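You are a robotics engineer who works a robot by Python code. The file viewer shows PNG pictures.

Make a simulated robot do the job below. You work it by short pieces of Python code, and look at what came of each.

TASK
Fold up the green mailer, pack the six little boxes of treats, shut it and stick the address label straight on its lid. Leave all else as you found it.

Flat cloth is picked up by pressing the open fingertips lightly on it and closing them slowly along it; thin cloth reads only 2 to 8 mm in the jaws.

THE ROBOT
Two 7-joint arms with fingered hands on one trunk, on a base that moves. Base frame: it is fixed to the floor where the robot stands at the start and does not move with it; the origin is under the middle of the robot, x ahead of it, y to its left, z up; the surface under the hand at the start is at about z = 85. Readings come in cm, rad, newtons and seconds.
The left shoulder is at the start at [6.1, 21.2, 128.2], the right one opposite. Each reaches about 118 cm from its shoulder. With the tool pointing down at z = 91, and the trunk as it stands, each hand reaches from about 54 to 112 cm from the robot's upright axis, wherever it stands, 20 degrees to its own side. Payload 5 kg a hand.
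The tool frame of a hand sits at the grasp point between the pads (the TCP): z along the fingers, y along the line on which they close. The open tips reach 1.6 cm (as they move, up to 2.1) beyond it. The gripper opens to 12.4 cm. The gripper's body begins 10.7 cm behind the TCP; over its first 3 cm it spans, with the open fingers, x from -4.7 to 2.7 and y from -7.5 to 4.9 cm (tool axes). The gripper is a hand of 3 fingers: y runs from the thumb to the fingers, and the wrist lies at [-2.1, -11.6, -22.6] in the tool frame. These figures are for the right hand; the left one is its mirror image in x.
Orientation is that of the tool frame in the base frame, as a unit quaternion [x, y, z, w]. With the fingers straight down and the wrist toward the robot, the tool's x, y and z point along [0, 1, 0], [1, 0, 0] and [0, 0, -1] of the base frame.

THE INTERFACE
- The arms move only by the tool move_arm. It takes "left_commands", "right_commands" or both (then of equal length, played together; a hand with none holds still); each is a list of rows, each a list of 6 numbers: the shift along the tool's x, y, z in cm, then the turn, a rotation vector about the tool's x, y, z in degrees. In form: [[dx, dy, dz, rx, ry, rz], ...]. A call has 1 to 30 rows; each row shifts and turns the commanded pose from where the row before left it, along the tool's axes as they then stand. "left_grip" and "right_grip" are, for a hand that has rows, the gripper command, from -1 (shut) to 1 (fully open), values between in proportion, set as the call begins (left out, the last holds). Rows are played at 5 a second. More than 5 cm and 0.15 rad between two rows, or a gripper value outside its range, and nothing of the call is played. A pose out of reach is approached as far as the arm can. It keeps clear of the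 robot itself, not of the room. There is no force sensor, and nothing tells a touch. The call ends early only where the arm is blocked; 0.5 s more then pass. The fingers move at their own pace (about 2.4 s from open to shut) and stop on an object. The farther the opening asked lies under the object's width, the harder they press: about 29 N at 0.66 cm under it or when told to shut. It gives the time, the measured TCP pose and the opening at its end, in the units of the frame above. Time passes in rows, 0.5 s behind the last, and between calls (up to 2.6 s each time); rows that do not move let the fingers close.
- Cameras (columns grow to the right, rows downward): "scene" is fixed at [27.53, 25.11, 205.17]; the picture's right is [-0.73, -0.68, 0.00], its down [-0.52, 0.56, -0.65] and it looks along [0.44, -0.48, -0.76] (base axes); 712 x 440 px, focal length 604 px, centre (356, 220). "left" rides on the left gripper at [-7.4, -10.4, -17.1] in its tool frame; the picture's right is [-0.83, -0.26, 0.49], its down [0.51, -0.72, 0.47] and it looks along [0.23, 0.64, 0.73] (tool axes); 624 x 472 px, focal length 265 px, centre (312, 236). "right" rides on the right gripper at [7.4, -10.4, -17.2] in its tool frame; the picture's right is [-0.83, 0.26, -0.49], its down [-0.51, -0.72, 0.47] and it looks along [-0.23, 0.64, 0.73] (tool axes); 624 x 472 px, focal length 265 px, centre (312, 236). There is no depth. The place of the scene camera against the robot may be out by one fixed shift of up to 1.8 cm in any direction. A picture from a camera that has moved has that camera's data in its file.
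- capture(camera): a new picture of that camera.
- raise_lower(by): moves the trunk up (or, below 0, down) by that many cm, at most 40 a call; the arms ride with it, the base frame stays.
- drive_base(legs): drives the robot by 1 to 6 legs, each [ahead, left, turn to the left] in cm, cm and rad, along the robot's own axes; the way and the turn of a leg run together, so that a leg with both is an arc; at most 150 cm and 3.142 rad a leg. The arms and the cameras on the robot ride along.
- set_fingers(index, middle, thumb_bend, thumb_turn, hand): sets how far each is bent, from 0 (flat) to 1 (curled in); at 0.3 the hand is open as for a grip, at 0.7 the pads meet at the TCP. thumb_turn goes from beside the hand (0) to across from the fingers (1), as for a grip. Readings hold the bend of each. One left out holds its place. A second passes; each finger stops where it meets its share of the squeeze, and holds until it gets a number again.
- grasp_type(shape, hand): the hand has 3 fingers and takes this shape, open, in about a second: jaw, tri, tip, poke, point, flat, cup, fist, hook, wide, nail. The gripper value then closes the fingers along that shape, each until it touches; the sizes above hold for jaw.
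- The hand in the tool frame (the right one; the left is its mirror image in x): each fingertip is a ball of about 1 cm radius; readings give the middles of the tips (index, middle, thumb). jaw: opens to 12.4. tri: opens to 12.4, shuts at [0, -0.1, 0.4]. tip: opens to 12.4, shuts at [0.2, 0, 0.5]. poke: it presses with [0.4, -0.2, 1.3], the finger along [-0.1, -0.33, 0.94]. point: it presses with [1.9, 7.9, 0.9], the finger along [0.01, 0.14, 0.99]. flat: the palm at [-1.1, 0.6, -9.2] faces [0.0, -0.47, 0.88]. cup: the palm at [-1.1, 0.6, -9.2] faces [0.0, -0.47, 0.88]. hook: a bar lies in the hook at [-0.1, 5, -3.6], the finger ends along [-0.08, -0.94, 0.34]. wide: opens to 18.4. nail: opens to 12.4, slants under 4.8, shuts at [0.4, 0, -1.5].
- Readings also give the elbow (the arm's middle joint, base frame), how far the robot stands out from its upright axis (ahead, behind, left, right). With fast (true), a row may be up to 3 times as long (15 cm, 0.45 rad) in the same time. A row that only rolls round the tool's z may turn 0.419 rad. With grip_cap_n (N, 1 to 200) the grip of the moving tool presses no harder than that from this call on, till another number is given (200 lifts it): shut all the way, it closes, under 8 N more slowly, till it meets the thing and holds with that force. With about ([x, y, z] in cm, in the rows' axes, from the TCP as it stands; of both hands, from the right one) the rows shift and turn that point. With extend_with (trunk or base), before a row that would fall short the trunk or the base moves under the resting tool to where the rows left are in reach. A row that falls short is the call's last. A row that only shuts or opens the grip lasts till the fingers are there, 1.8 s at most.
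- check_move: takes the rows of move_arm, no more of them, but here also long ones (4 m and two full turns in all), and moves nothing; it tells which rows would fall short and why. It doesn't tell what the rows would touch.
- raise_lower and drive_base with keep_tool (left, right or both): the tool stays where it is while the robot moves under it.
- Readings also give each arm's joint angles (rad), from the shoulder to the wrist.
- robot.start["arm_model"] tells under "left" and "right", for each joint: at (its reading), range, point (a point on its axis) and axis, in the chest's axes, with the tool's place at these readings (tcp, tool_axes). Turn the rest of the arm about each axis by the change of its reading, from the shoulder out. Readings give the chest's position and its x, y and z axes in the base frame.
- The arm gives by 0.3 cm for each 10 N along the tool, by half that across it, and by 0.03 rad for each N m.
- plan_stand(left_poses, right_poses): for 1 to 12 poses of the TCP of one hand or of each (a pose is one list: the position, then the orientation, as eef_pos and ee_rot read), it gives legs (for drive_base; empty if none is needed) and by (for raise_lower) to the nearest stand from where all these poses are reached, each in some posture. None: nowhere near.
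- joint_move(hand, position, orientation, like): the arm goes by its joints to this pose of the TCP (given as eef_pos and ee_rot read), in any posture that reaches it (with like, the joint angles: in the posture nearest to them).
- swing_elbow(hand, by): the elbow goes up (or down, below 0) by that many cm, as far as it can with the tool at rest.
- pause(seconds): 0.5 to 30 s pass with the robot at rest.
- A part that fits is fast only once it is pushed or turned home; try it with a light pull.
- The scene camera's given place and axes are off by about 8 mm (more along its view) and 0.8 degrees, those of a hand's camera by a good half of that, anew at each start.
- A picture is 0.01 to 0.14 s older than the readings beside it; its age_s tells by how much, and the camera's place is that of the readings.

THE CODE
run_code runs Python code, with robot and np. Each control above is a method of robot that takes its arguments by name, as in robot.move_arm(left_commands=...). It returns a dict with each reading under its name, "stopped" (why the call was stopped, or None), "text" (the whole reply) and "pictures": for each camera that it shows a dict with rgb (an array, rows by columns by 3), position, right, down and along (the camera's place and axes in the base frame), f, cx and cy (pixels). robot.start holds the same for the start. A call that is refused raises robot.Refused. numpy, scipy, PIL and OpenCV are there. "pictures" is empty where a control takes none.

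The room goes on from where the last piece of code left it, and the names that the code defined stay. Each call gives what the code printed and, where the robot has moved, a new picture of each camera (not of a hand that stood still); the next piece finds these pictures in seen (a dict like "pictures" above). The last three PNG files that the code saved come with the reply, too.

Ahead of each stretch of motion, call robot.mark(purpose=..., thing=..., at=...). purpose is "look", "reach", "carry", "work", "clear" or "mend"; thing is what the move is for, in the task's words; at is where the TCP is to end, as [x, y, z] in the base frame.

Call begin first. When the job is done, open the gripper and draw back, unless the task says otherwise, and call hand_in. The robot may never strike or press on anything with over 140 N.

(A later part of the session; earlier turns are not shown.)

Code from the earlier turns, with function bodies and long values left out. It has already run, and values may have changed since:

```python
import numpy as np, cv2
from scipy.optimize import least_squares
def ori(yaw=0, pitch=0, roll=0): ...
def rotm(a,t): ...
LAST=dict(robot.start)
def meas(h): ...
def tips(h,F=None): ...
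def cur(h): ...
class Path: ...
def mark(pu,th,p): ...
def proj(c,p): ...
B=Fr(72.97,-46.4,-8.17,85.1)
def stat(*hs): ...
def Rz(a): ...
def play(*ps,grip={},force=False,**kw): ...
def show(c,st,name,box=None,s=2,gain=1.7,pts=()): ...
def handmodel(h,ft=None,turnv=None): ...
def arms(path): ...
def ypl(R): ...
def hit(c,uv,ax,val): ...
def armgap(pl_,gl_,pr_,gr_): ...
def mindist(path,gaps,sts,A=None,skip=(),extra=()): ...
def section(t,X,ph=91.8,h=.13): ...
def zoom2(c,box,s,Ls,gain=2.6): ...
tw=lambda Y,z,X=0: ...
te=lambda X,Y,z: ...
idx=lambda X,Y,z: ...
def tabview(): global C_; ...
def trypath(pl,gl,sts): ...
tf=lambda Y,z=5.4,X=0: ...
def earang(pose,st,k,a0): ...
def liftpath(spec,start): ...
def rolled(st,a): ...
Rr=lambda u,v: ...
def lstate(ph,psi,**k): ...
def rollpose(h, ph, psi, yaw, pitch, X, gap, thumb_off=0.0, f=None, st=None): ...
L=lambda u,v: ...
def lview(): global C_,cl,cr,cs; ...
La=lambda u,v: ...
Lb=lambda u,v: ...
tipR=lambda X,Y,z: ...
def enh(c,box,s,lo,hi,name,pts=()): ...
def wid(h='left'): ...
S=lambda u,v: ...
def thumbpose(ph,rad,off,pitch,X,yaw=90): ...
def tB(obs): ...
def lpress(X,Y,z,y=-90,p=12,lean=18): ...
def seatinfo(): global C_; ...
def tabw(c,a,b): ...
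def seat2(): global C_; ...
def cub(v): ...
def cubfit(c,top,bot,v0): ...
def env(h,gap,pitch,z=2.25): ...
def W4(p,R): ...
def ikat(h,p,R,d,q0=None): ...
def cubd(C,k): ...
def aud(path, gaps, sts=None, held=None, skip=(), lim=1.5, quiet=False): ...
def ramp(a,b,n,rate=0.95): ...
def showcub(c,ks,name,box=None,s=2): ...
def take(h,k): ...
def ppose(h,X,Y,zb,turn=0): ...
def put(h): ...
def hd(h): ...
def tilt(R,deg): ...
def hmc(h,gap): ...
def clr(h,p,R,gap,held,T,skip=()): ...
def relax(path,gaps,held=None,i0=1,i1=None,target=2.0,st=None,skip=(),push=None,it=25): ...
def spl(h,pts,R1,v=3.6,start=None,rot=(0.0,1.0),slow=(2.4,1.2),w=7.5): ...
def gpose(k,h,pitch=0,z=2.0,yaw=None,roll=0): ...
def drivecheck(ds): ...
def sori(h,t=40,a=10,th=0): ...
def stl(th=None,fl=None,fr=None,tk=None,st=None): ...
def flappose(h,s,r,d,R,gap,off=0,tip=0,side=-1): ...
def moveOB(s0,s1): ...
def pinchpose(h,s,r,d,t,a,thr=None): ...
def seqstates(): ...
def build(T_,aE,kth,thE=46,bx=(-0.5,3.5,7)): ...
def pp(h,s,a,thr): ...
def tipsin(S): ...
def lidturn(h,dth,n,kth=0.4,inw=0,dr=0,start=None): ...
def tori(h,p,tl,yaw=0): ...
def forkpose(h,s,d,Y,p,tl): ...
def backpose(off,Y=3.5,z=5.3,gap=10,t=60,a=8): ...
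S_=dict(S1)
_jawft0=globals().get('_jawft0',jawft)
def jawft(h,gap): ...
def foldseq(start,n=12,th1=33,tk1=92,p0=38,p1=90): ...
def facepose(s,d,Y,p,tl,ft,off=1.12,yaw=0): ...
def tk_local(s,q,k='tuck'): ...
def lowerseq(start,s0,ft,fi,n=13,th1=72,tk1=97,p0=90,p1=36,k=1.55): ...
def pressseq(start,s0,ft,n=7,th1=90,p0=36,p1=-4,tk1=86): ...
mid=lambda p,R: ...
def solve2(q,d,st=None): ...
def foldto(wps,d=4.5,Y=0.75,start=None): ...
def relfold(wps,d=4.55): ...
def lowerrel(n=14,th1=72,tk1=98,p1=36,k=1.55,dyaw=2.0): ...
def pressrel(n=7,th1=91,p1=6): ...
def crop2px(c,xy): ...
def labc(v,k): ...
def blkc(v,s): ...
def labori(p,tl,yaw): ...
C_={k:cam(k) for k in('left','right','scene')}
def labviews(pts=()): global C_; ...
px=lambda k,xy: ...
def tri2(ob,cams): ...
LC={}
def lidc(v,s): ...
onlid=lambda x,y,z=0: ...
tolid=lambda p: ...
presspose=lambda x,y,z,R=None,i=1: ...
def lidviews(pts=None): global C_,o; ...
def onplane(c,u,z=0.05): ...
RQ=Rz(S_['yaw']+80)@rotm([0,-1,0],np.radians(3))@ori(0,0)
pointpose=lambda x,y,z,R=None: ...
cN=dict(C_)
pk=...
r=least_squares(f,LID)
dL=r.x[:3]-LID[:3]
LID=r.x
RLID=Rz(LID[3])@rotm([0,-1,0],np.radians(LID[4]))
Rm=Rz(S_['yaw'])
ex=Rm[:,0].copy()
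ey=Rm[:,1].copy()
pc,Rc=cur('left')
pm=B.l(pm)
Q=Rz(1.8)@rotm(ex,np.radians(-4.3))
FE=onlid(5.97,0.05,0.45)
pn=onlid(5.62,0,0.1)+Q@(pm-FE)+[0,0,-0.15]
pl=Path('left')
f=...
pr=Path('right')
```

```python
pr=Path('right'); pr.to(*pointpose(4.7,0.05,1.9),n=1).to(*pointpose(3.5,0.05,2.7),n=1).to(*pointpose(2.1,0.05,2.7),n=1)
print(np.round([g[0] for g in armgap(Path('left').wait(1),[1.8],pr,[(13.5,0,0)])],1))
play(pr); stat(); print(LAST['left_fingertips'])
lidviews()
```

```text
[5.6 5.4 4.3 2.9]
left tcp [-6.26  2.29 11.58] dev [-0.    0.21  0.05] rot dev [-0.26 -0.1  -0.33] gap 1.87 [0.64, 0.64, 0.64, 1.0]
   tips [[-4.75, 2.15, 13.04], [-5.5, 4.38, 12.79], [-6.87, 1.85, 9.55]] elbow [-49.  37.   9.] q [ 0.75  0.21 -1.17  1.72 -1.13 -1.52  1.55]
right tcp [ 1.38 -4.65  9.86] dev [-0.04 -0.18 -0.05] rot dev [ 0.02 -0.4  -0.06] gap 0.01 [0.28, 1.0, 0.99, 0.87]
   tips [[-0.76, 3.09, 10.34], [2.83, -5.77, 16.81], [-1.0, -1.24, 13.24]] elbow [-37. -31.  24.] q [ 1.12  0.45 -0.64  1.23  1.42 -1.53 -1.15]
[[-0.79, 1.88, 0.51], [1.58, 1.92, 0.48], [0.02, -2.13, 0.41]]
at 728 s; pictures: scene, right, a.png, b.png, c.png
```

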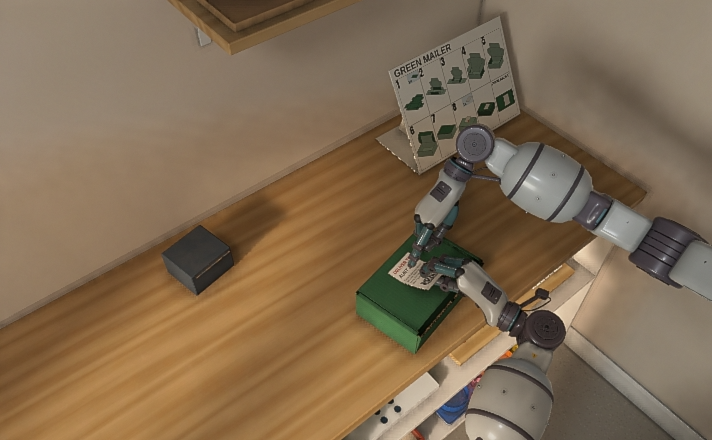

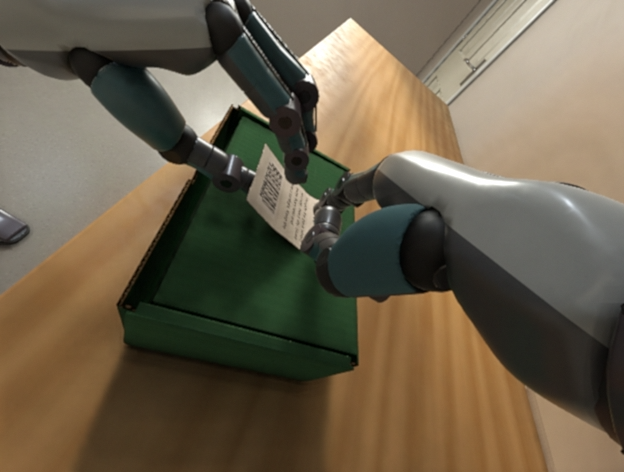

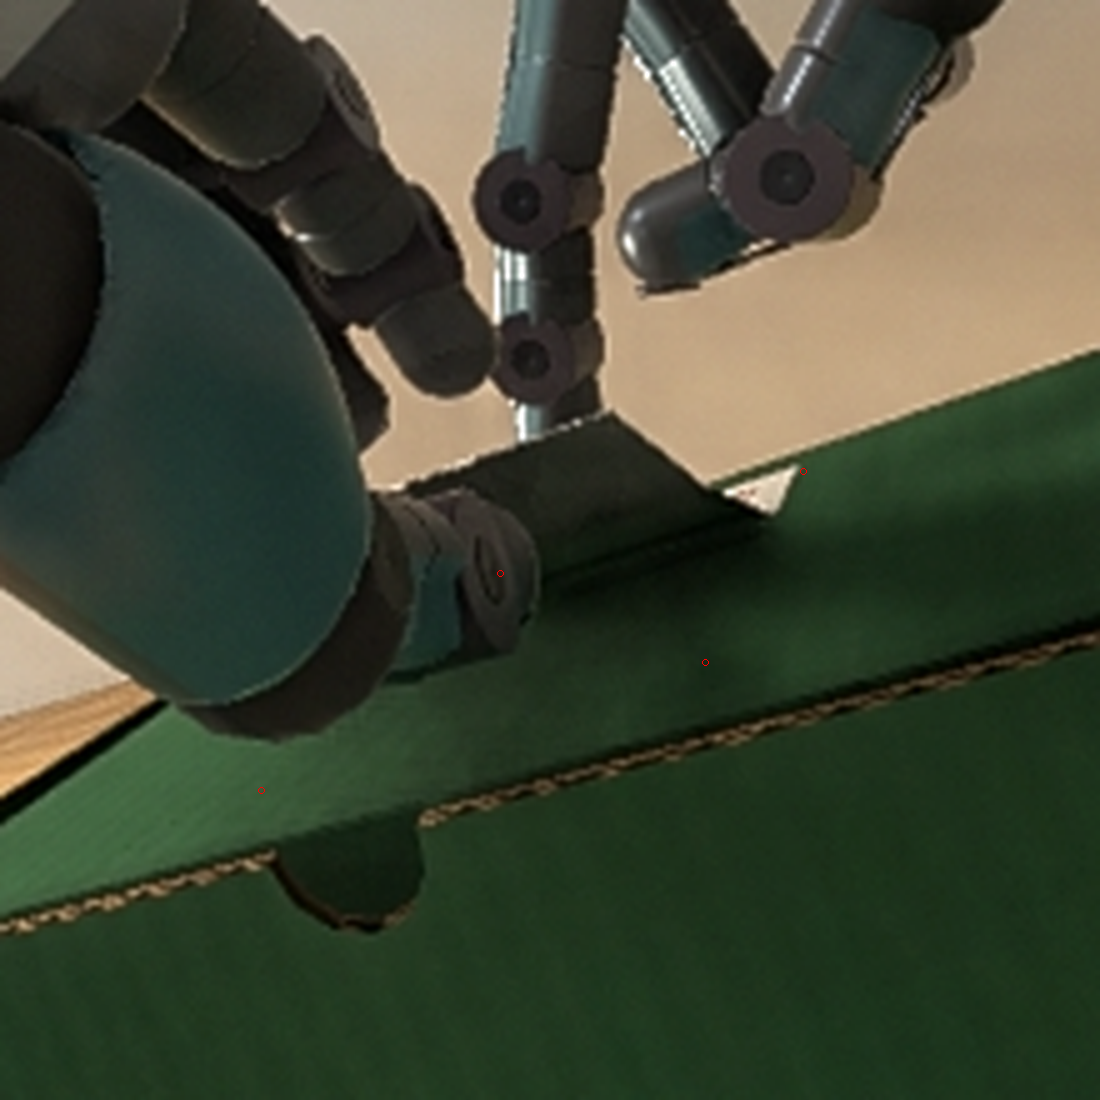

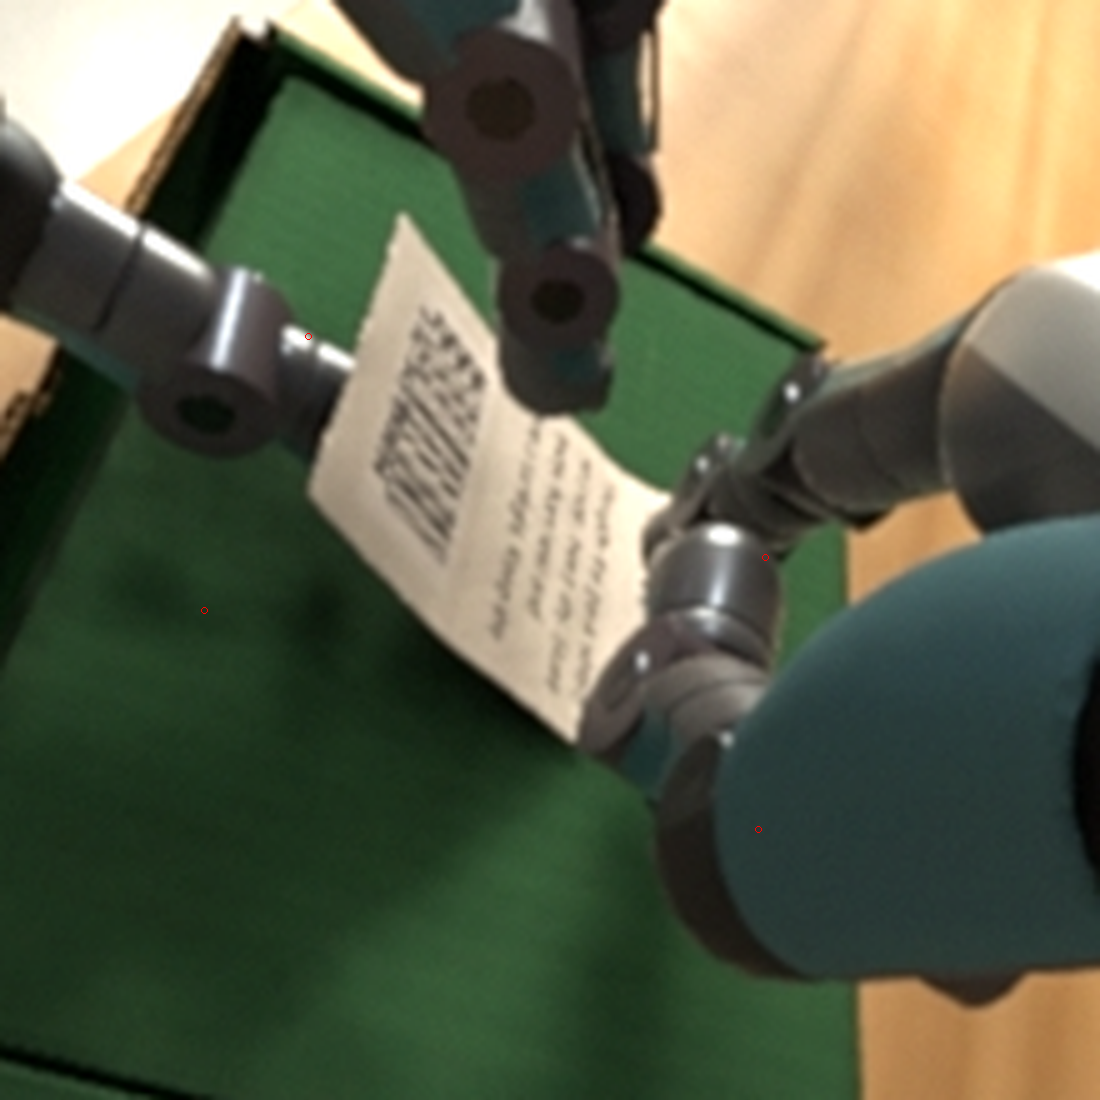

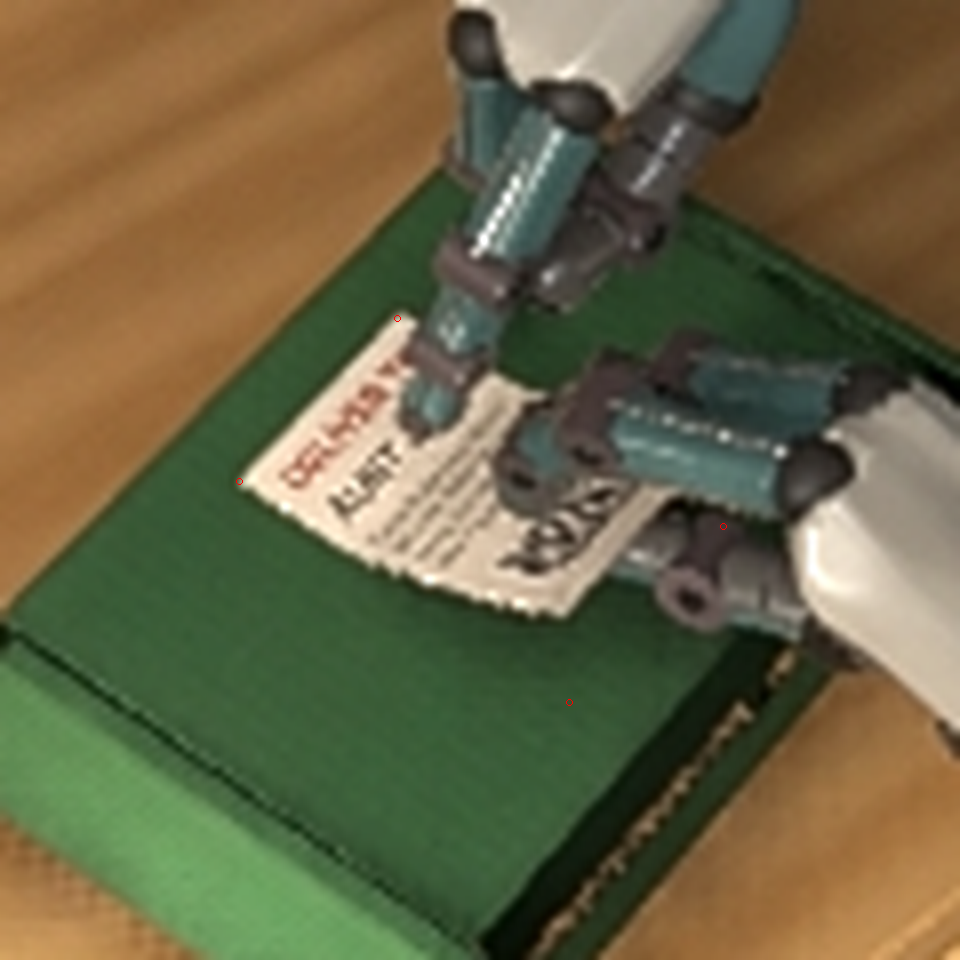

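```python
def onY(c,u,Y):
    r=least_squares(lambda v:proj(c,B.w(onlid(v[0],Y,v[1])))-u,[0,1]); return r.x
p,f=tri2([('left',px('left',(612,412))),('right',px('right',(308,492)))],C_); print('NR',tolid(p).round(2))
Y0=tolid(p)[1]
print('right',[onY(C_['right'],px('right',u),Y0).round(2).tolist() for u in[(308,492),(370,562),(430,628),(500,684),(577,742)]])
print('left',[onY(C_['left'],px('left',u),Y0).round(2).tolist() for u in[(612,412),(705,487),(772,517),(800,465)]])
print('tips',tolid(tips('left')).round(2))
enh(C_['right'],(225,150,345,280),8,40,230,'b.png'); enh(C_['left'],(320,270,400,325),12,0,170,'a.png')
```

```text
NR [-5.11 -3.72  3.56]
right [[-5.13, 3.65], [-3.75, 2.72], [-2.27, 1.77], [-0.61, 1.08], [1.36, 0.34]]
left [[-4.98, 3.51], [-1.92, 1.59], [1.6, 0.11], [5.99, 0.11]]
tips [[-2.03 -0.21  5.4 ]
 [-2.31  2.13  5.16]
 [-4.22 -0.07  1.94]]
at 728 s; pictures: b.png, a.png
```

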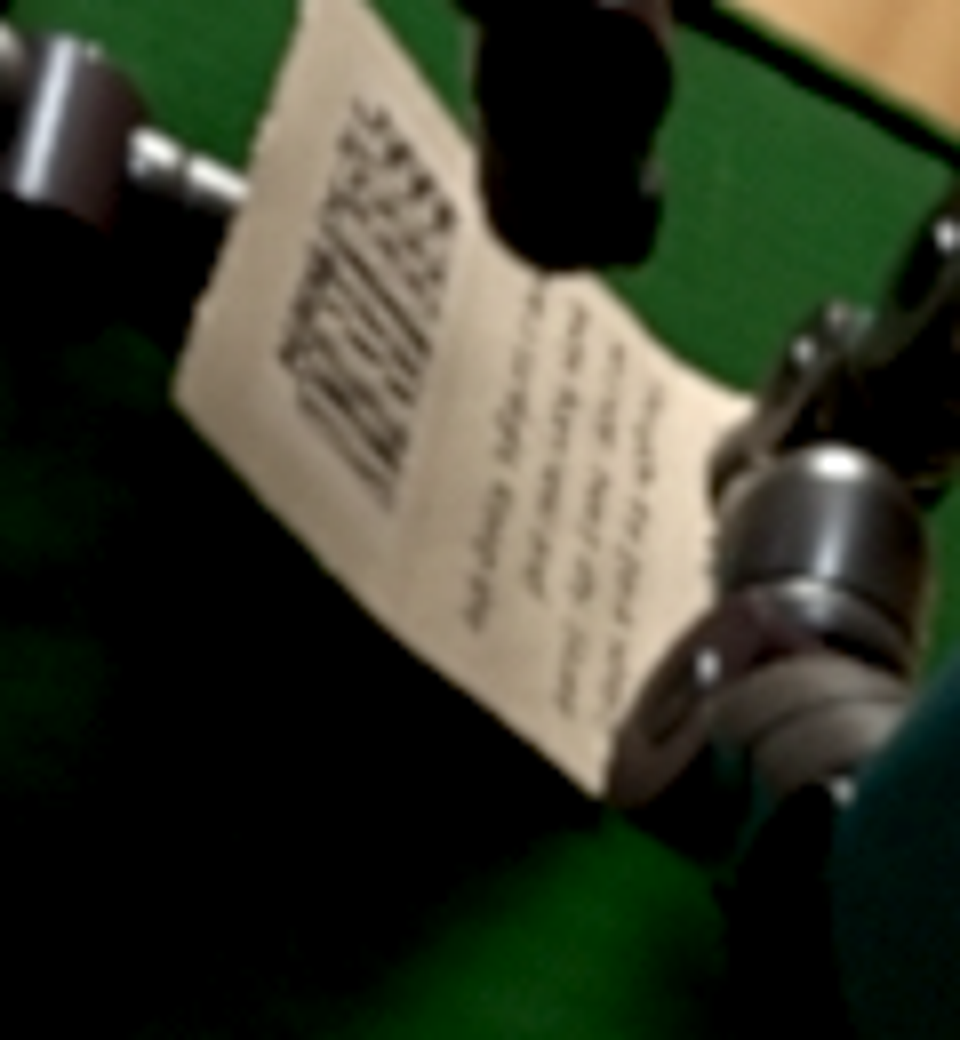

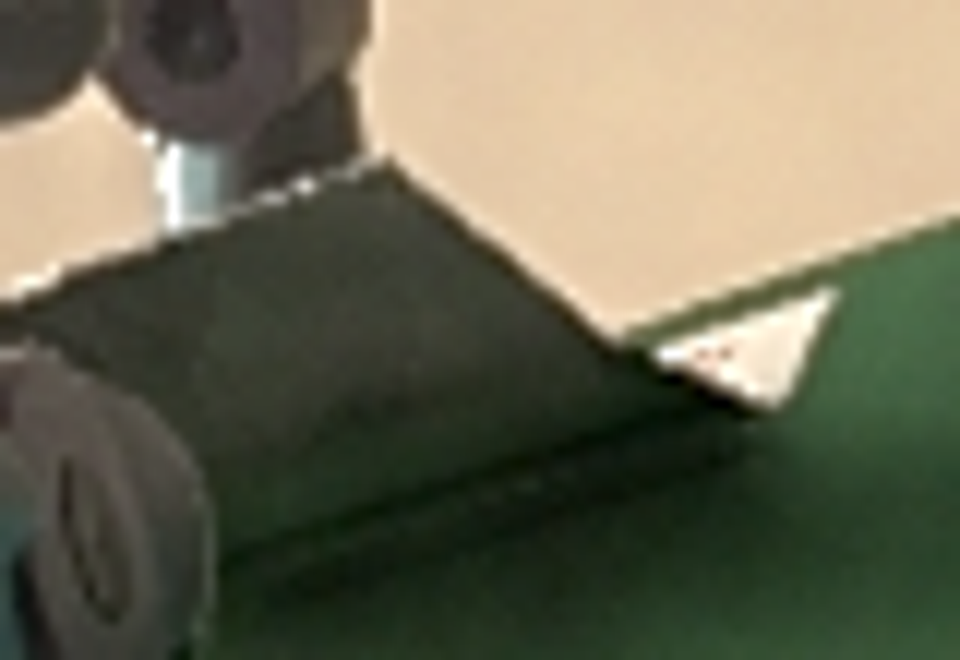

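```python
H2=onlid(1.85,0,0.08); H1=onlid(-1.9,0,1.58); print(np.linalg.norm(H1-H2))
ly_=RLID[:,1]; pc,Rc=cur('left')
pl=Path('left'); n=5; phi0=np.degrees(np.arctan2(1.5,3.75))
for i in range(1,n+1):
    u=i/n; Qb=rotm(ly_,-np.radians(phi0*u*1.0)); H=H2+Qb@(H1-H2); Qa=rotm(ly_,np.radians(27*min(1,u*1.15)))
    pl.P.append((H+Qa@(pc-H1),Qa@Rc))
print('H1 end',tolid(H).round(2),[tolid(np.array(LAST['left_fingertips'])@R.T+p).round(1).tolist() for p,R in pl.P[-1:]])
aud(pl,[1.9],lim=1.0)
RQ2=rotm(ey,np.radians(10))@RQ
pr=Path('right'); pr.to(*pointpose(1.9,-2.0,2.8),n=2).to(*pointpose(0.9,-2.8,2.3,RQ2),n=3)
PT=Path('right'); PT.P=pr.P+[pointpose(0.8,-2.8,0.7,RQ2)]
def pointmodel():
    return np.array(LAST['right_fingertips'])
_j=jawft
def jawft(h,gap):
    if isinstance(gap,str): return np.array(LAST[h+'_fingertips'],float)
    if np.ndim(gap)==0: return _jawft0(h,gap)
    return np.array([_jawft0(h,g)[i] for i,g in enumerate(gap)])
print(armgap(pl,['now'],PT,['now'])); aud(PT,['now'],lim=0.5)
```

```text
4.038873605350878
H1 end [-2.19 -0.    0.08] [[[-0.6, -0.4, 3.5], [-1.0, 1.9, 3.4], [-4.1, -0.3, 1.4]]]
  0    lid/thumbT 0.9
  1    lid/thumbT 0.8
  2    lid/thumbT 0.8
  3    lid/thumbT 0.7
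  4    lid/thumbT 0.6
  5    lid/thumbT 0.4
left n 5 margin 0.42 min|q6| 1.52 q [ 0.8  0.1 -1.   1.8 -0.7 -1.6  1.2] el [-48.  34.   9.] step 0.4 6.2
[(2.4, 'indexT', 'index2'), (2.0, 'indexT', 'index2'), (1.9, 'indexT', 'index2'), (1.4, 'indexT', 'index3'), (1.1, 'indexT', 'index3'), (1.0, 'indexT', 'index3'), (1.2, 'indexT', 'index2')]
  6    lid/indexT -0.4
right n 6 margin 0.34 min|q6| 1.53 q [ 1.2  0.4 -0.7  1.1  1.5 -1.6 -1.2] el [-36. -30.  25.] step 1.6 3.3
at 728 s; pictures: none, as the robot has not moved
```

```python
mark('work','address label',pl.P[-1][0])
play(pl,pr); stat(); print(LAST['left_fingertips'],tolid(tips('left')).round(2))
lidviews()
```

```text
left tcp [-5.41  2.4  10.62] dev [-0.1   0.11  0.08] rot dev [-0.35 -0.22 -0.09] gap 1.88 [0.64, 0.64, 0.64, 1.0]
   tips [[-3.4, 2.36, 11.26], [-4.24, 4.57, 11.17], [-6.85, 1.77, 9.17]] elbow [-48.  34.   9.] q [ 0.77  0.15 -0.97  1.8  -0.65 -1.59  1.24]
right tcp [ 0.83 -7.64  9.5 ] dev [ 0.08 -0.11  0.09] rot dev [-0.17  0.09  0.21] gap 0.01 [0.28, 1.0, 0.99, 0.87]
   tips [[-1.25, 0.11, 10.05], [3.5, -8.48, 16.12], [-0.93, -4.1, 13.12]] elbow [-36. -30.  26.] q [ 1.19  0.43 -0.66  1.07  1.46 -1.67 -1.14]
[[-0.79, 1.88, 0.51], [1.58, 1.92, 0.48], [0.02, -2.11, 0.36]] [[-0.7  -0.29  3.61]
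 [-1.06  2.06  3.52]
 [-4.22 -0.15  1.57]]
at 730 s; pictures: scene, right, left, a.png, b.png, c.png
```

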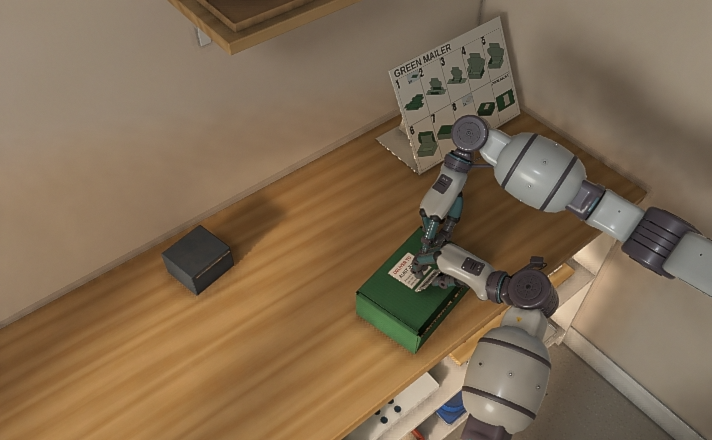

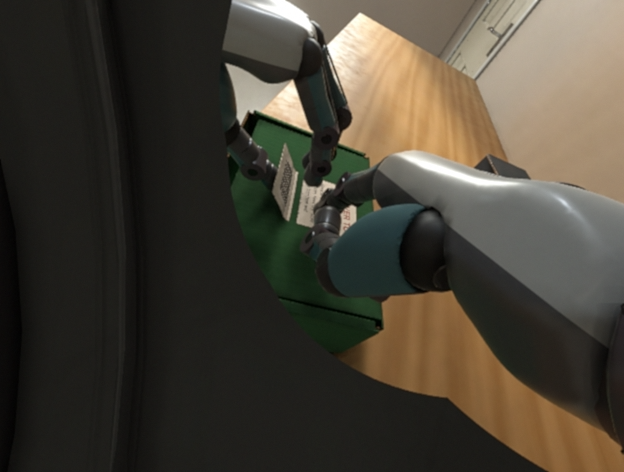

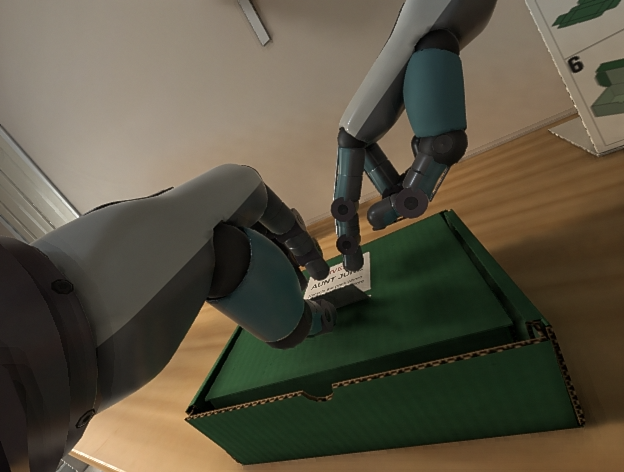

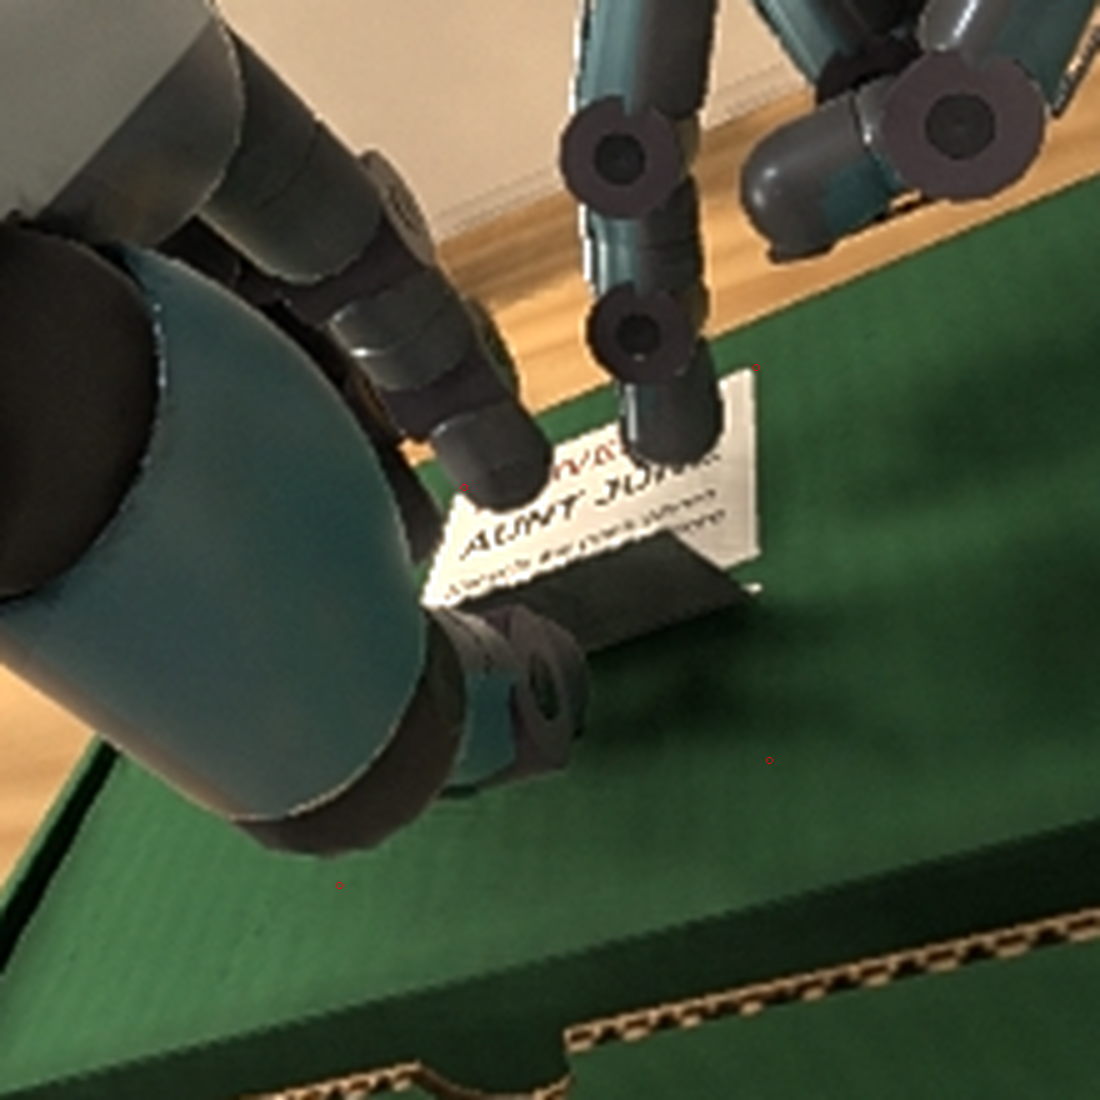

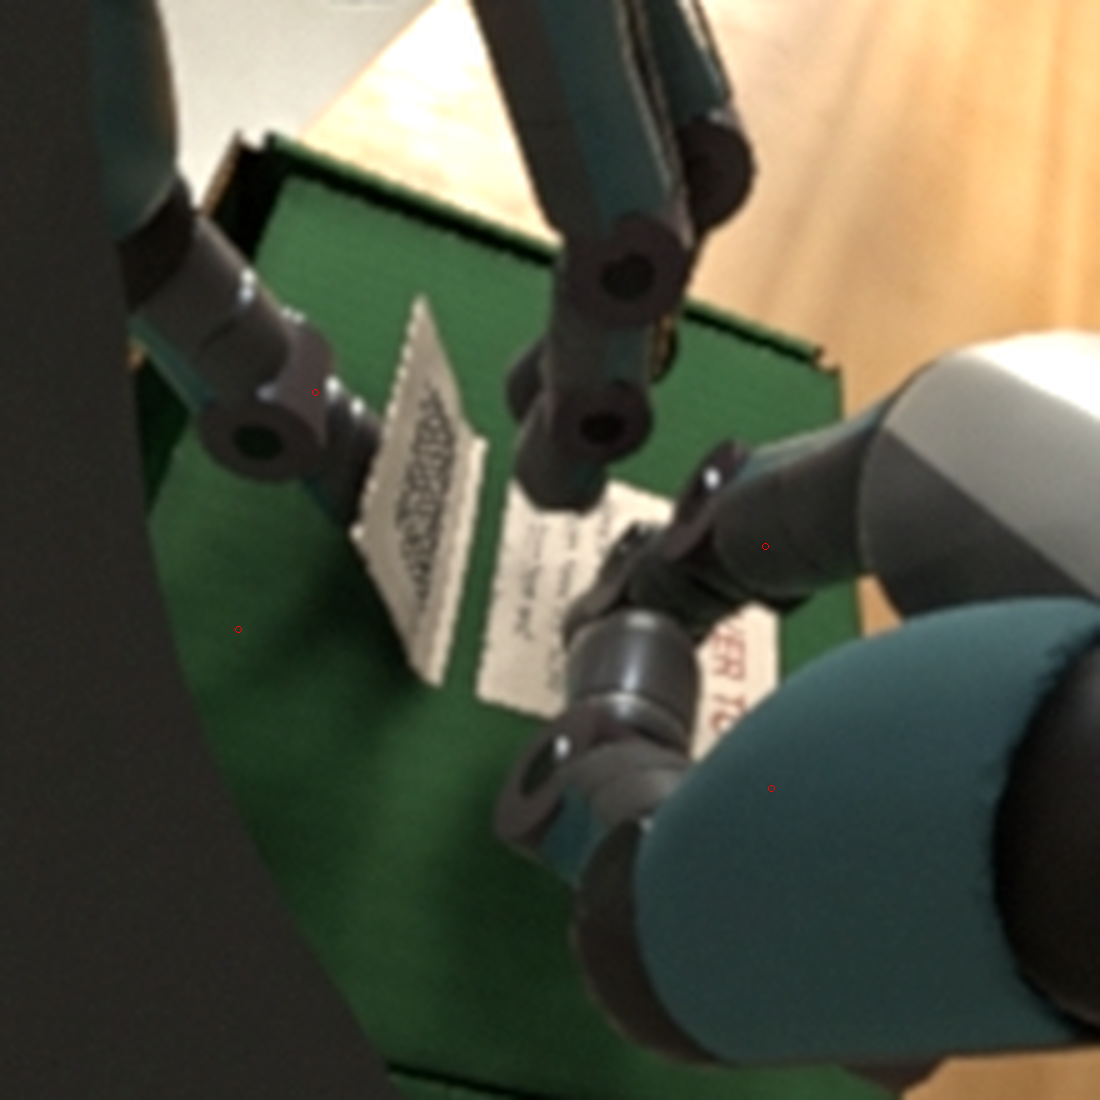

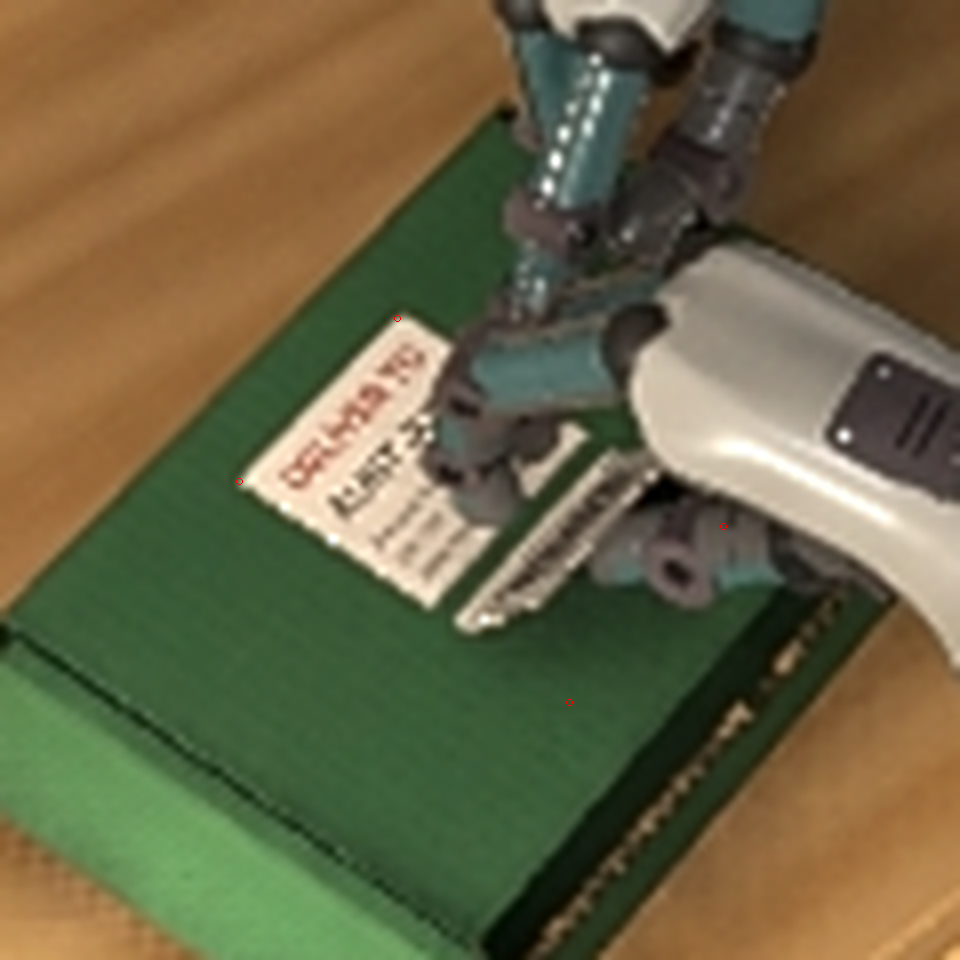

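```python
pL=B.l(C_['left']['position']); pR=B.l(C_['right']['position']); print(tolid(pL).round(1),tolid(pR).round(1),np.linalg.norm(pL-pR))
def pairs(pl_,pr_,k=6):
    S=[]
    for h,(p,R) in(('left',pl_),('right',pr_)):
        hm=handmodel(h,None,1.0); S.append((hm[0]@R.T+p,hm[1],hm[2]))
    d=np.linalg.norm(S[0][0][:,None]-S[1][0][None],axis=2)-S[0][1][:,None]-S[1][1][None]; out={}
    for i,j in zip(*np.unravel_index(np.argsort(d,axis=None),d.shape)):
        out.setdefault((S[0][2][i],S[1][2][j]),round(float(d[i,j]),1))
        if len(out)>=k: break
    return out
print(pairs(cur('left'),cur('right'),14))
show(C_['scene'],None,'c.png',(400,150,600,380),5,gain=1.2,pts=[pL,pR])
```

```text
[-20.1  -9.7  13.1] [ -4.8 -21.2  19.9] 20.277921124333762
{('indexT', 'index3'): 1.0, ('indexT', 'indexT'): 1.1, ('index3', 'index2'): 1.1, ('index3', 'index3'): 1.1, ('indexT', 'index2'): 1.3, ('index2', 'index3'): 1.3, ('index2', 'index2'): 1.3, ('index3', 'indexT'): 1.6, ('index2', 'index1'): 2.1, ('index3', 'index1'): 2.3, ('index2', 'indexT'): 2.3, ('index1', 'index1'): 2.5, ('index1', 'index2'): 2.5, ('middleT', 'index3'): 3.2}
at 730 s; pictures: c.png
```

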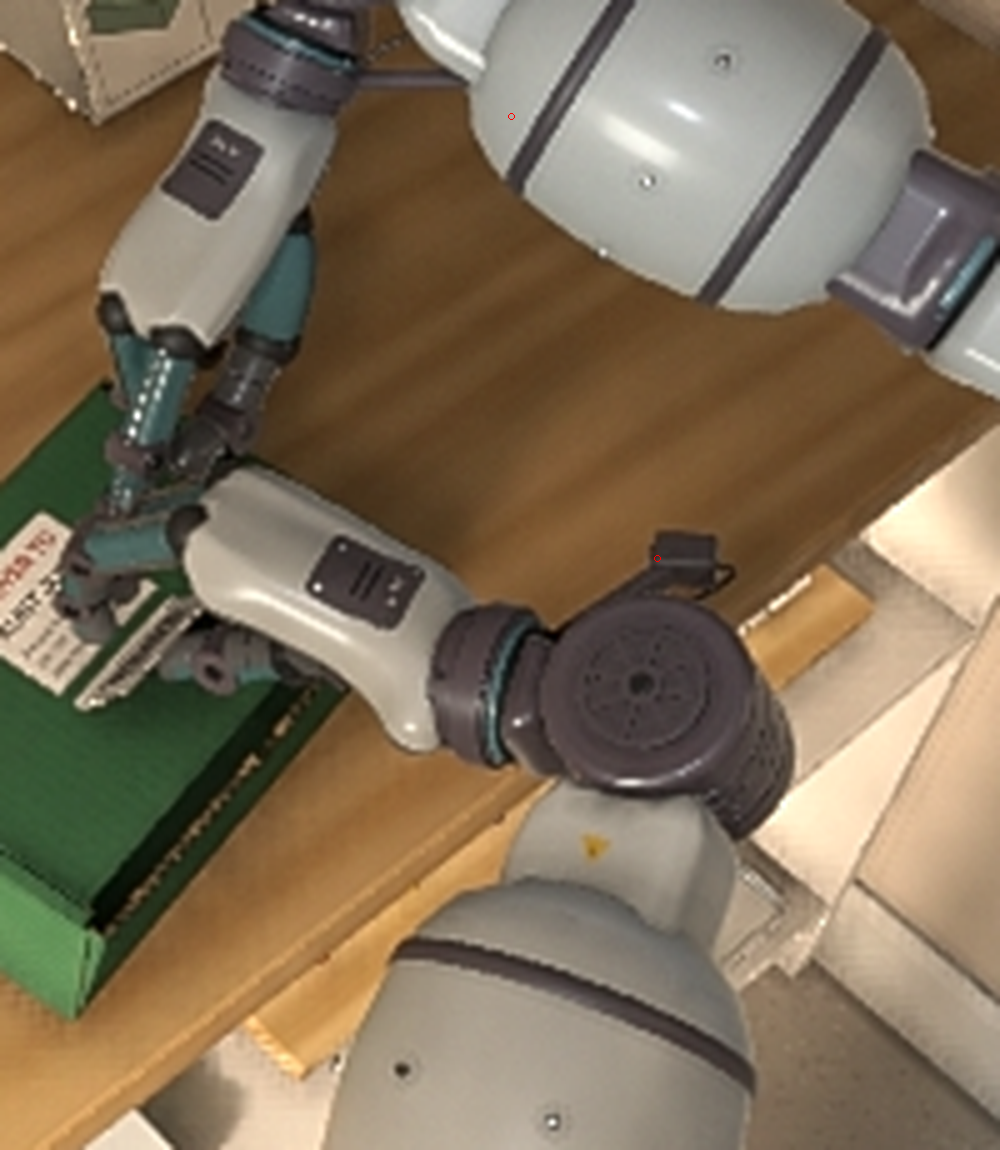

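```python
RQ3=rotm(ey,np.radians(3))@Rz(S_['yaw']+74)@rotm([0,-1,0],np.radians(12))@ori(0,0)
pr=Path('right'); pr.to(*pointpose(0.8,-2.8,1.5,RQ3),n=2).to(*pointpose(0.7,-2.75,0.4,RQ3),n=2).wait(1)
aud(pr,['now'],lim=1.2); print(pairs(cur('left'),pr.P[-1],3),[a[2].round(2) for a in arms(pr)][-1])
play(pr); stat(); print(LAST['left_fingertips'],tolid(tips('right')).round(2))
lidviews()
```

```text
1    lid/indexT 0.8
  2    lid/indexT 0.4
  3    lid/indexT -0.1
  4    lid/indexT -0.7
  5    lid/indexT -0.7
right n 5 margin 0.34 min|q6| 1.47 q [ 1.   0.5 -0.5  1.2  1.5 -1.5 -1.2] el [-41. -33.  21.] step 1.1 6.9
{('indexT', 'index3'): 1.2, ('indexT', 'index2'): 1.2, ('index3', 'index2'): 1.6} [ 1.01  0.49 -0.54  1.22  1.52 -1.47 -1.16]
left tcp [-5.45  2.34 10.62] dev [-0.14  0.06  0.08] rot dev [-0.35 -0.22 -0.09] gap 1.89 [0.64, 0.64, 0.64, 1.0]
   tips [[-3.45, 2.3, 11.26], [-4.28, 4.52, 11.17], [-6.97, 1.72, 9.13]] elbow [-48.  34.   9.] q [ 0.77  0.15 -0.97  1.8  -0.65 -1.59  1.24]
right tcp [-0.07 -7.65  6.85] dev [ 0.13 -0.13  0.46] rot dev [ 0.53 -0.13 -0.22] gap 0.01 [0.27, 1.0, 0.99, 0.87]
   tips [[-1.36, 0.16, 8.69], [1.54, -9.97, 13.45], [-1.91, -4.58, 10.84]] elbow [-41. -33.  21.] q [ 1.01  0.49 -0.55  1.22  1.53 -1.46 -1.17]
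[[-0.79, 1.88, 0.51], [1.58, 1.92, 0.48], [0.05, -2.19, 0.35]] [[  0.81  -2.86   1.01]
 [  1.64 -13.36   5.76]
 [ -0.67  -7.38   3.18]]
at 731 s; pictures: scene, right, a.png, b.png, c.png
```

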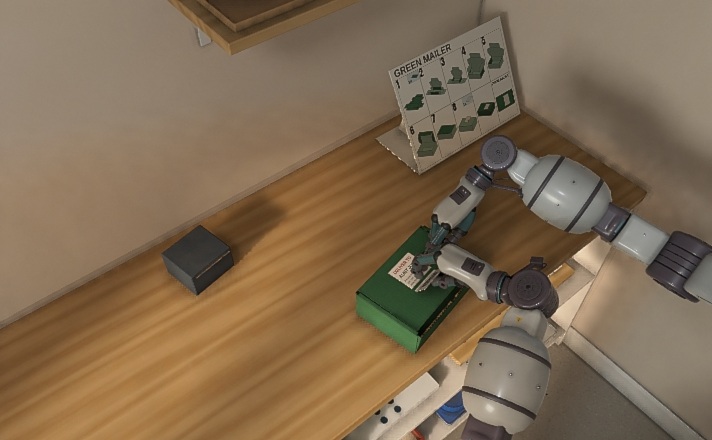

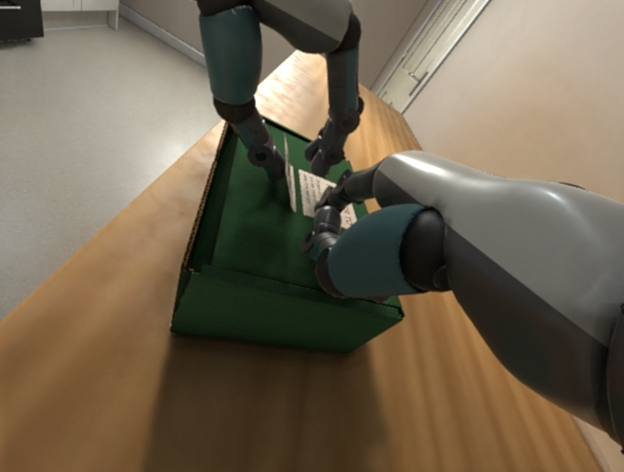

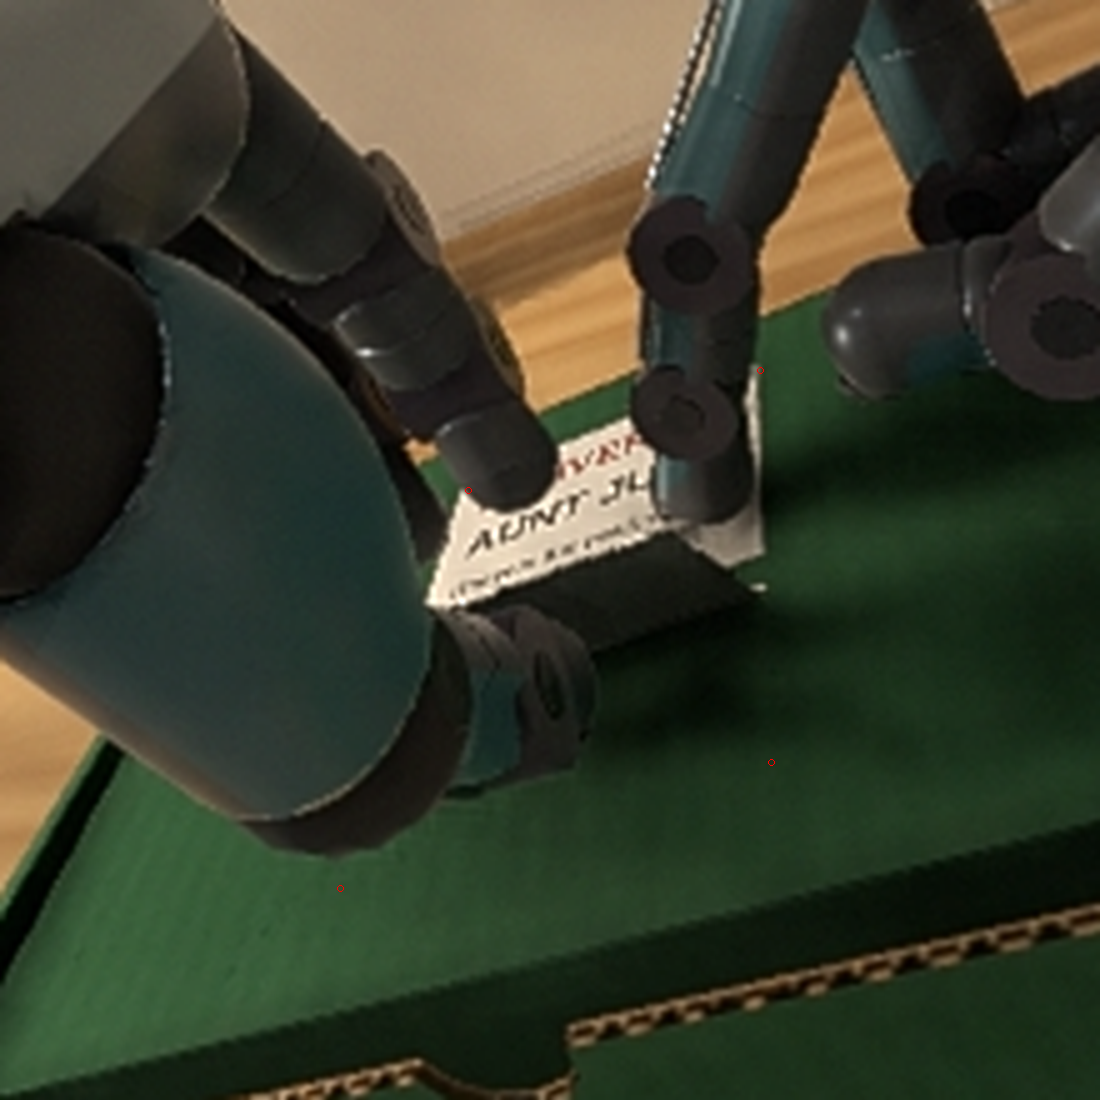

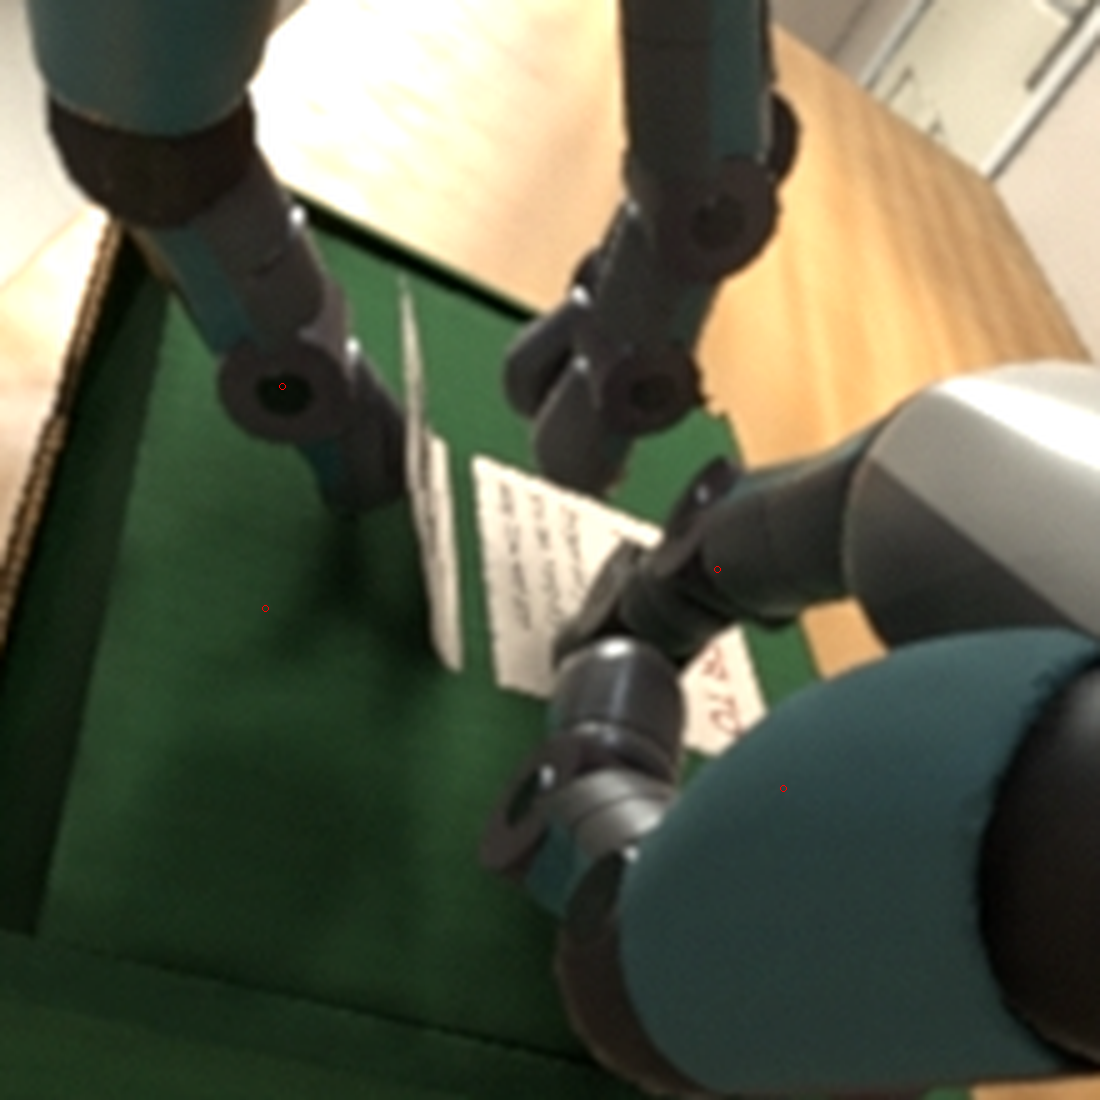

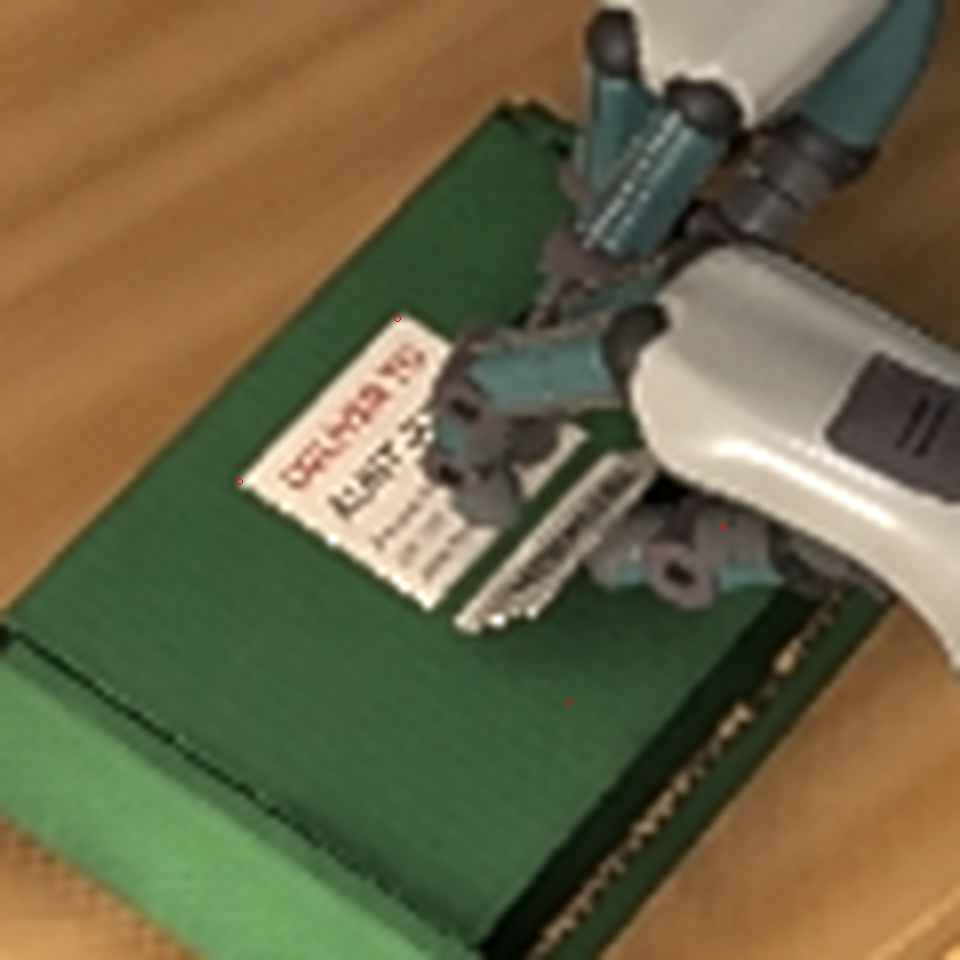

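```python
pl=Path('left'); pl.by(-0.9*ex,n=3)
mark('clear','address label',pl.P[-1][0])
play(pl); stat(); print(LAST['left_fingertips'],tolid(tips('left')).round(2))
lidviews()
```

```text
left tcp [-6.33  2.21 10.48] dev [-0.14  0.11 -0.06] rot dev [-0.35 -0.22 -0.09] gap 1.82 [0.64, 0.64, 0.64, 1.0]
   tips [[-4.33, 2.17, 11.12], [-5.16, 4.39, 11.03], [-7.85, 1.59, 8.99]] elbow [-48.  34.   9.] q [ 0.75  0.15 -0.98  1.82 -0.67 -1.6   1.24]
right tcp [-0.06 -7.61  6.86] dev [ 0.14 -0.09  0.47] rot dev [ 0.65 -0.14  0.01] gap 0.01 [0.28, 1.0, 0.99, 0.87]
   tips [[-1.33, 0.11, 8.66], [1.56, -9.93, 13.46], [-1.91, -4.55, 10.86]] elbow [-41. -33.  21.] q [ 1.01  0.49 -0.55  1.22  1.53 -1.46 -1.17]
[[-0.79, 1.88, 0.51], [1.58, 1.92, 0.48], [0.05, -2.19, 0.35]] [[-1.64 -0.28  3.48]
 [-2.    2.07  3.4 ]
 [-5.24 -0.12  1.41]]
at 733 s; pictures: scene, left, a.png, b.png, c.png
```

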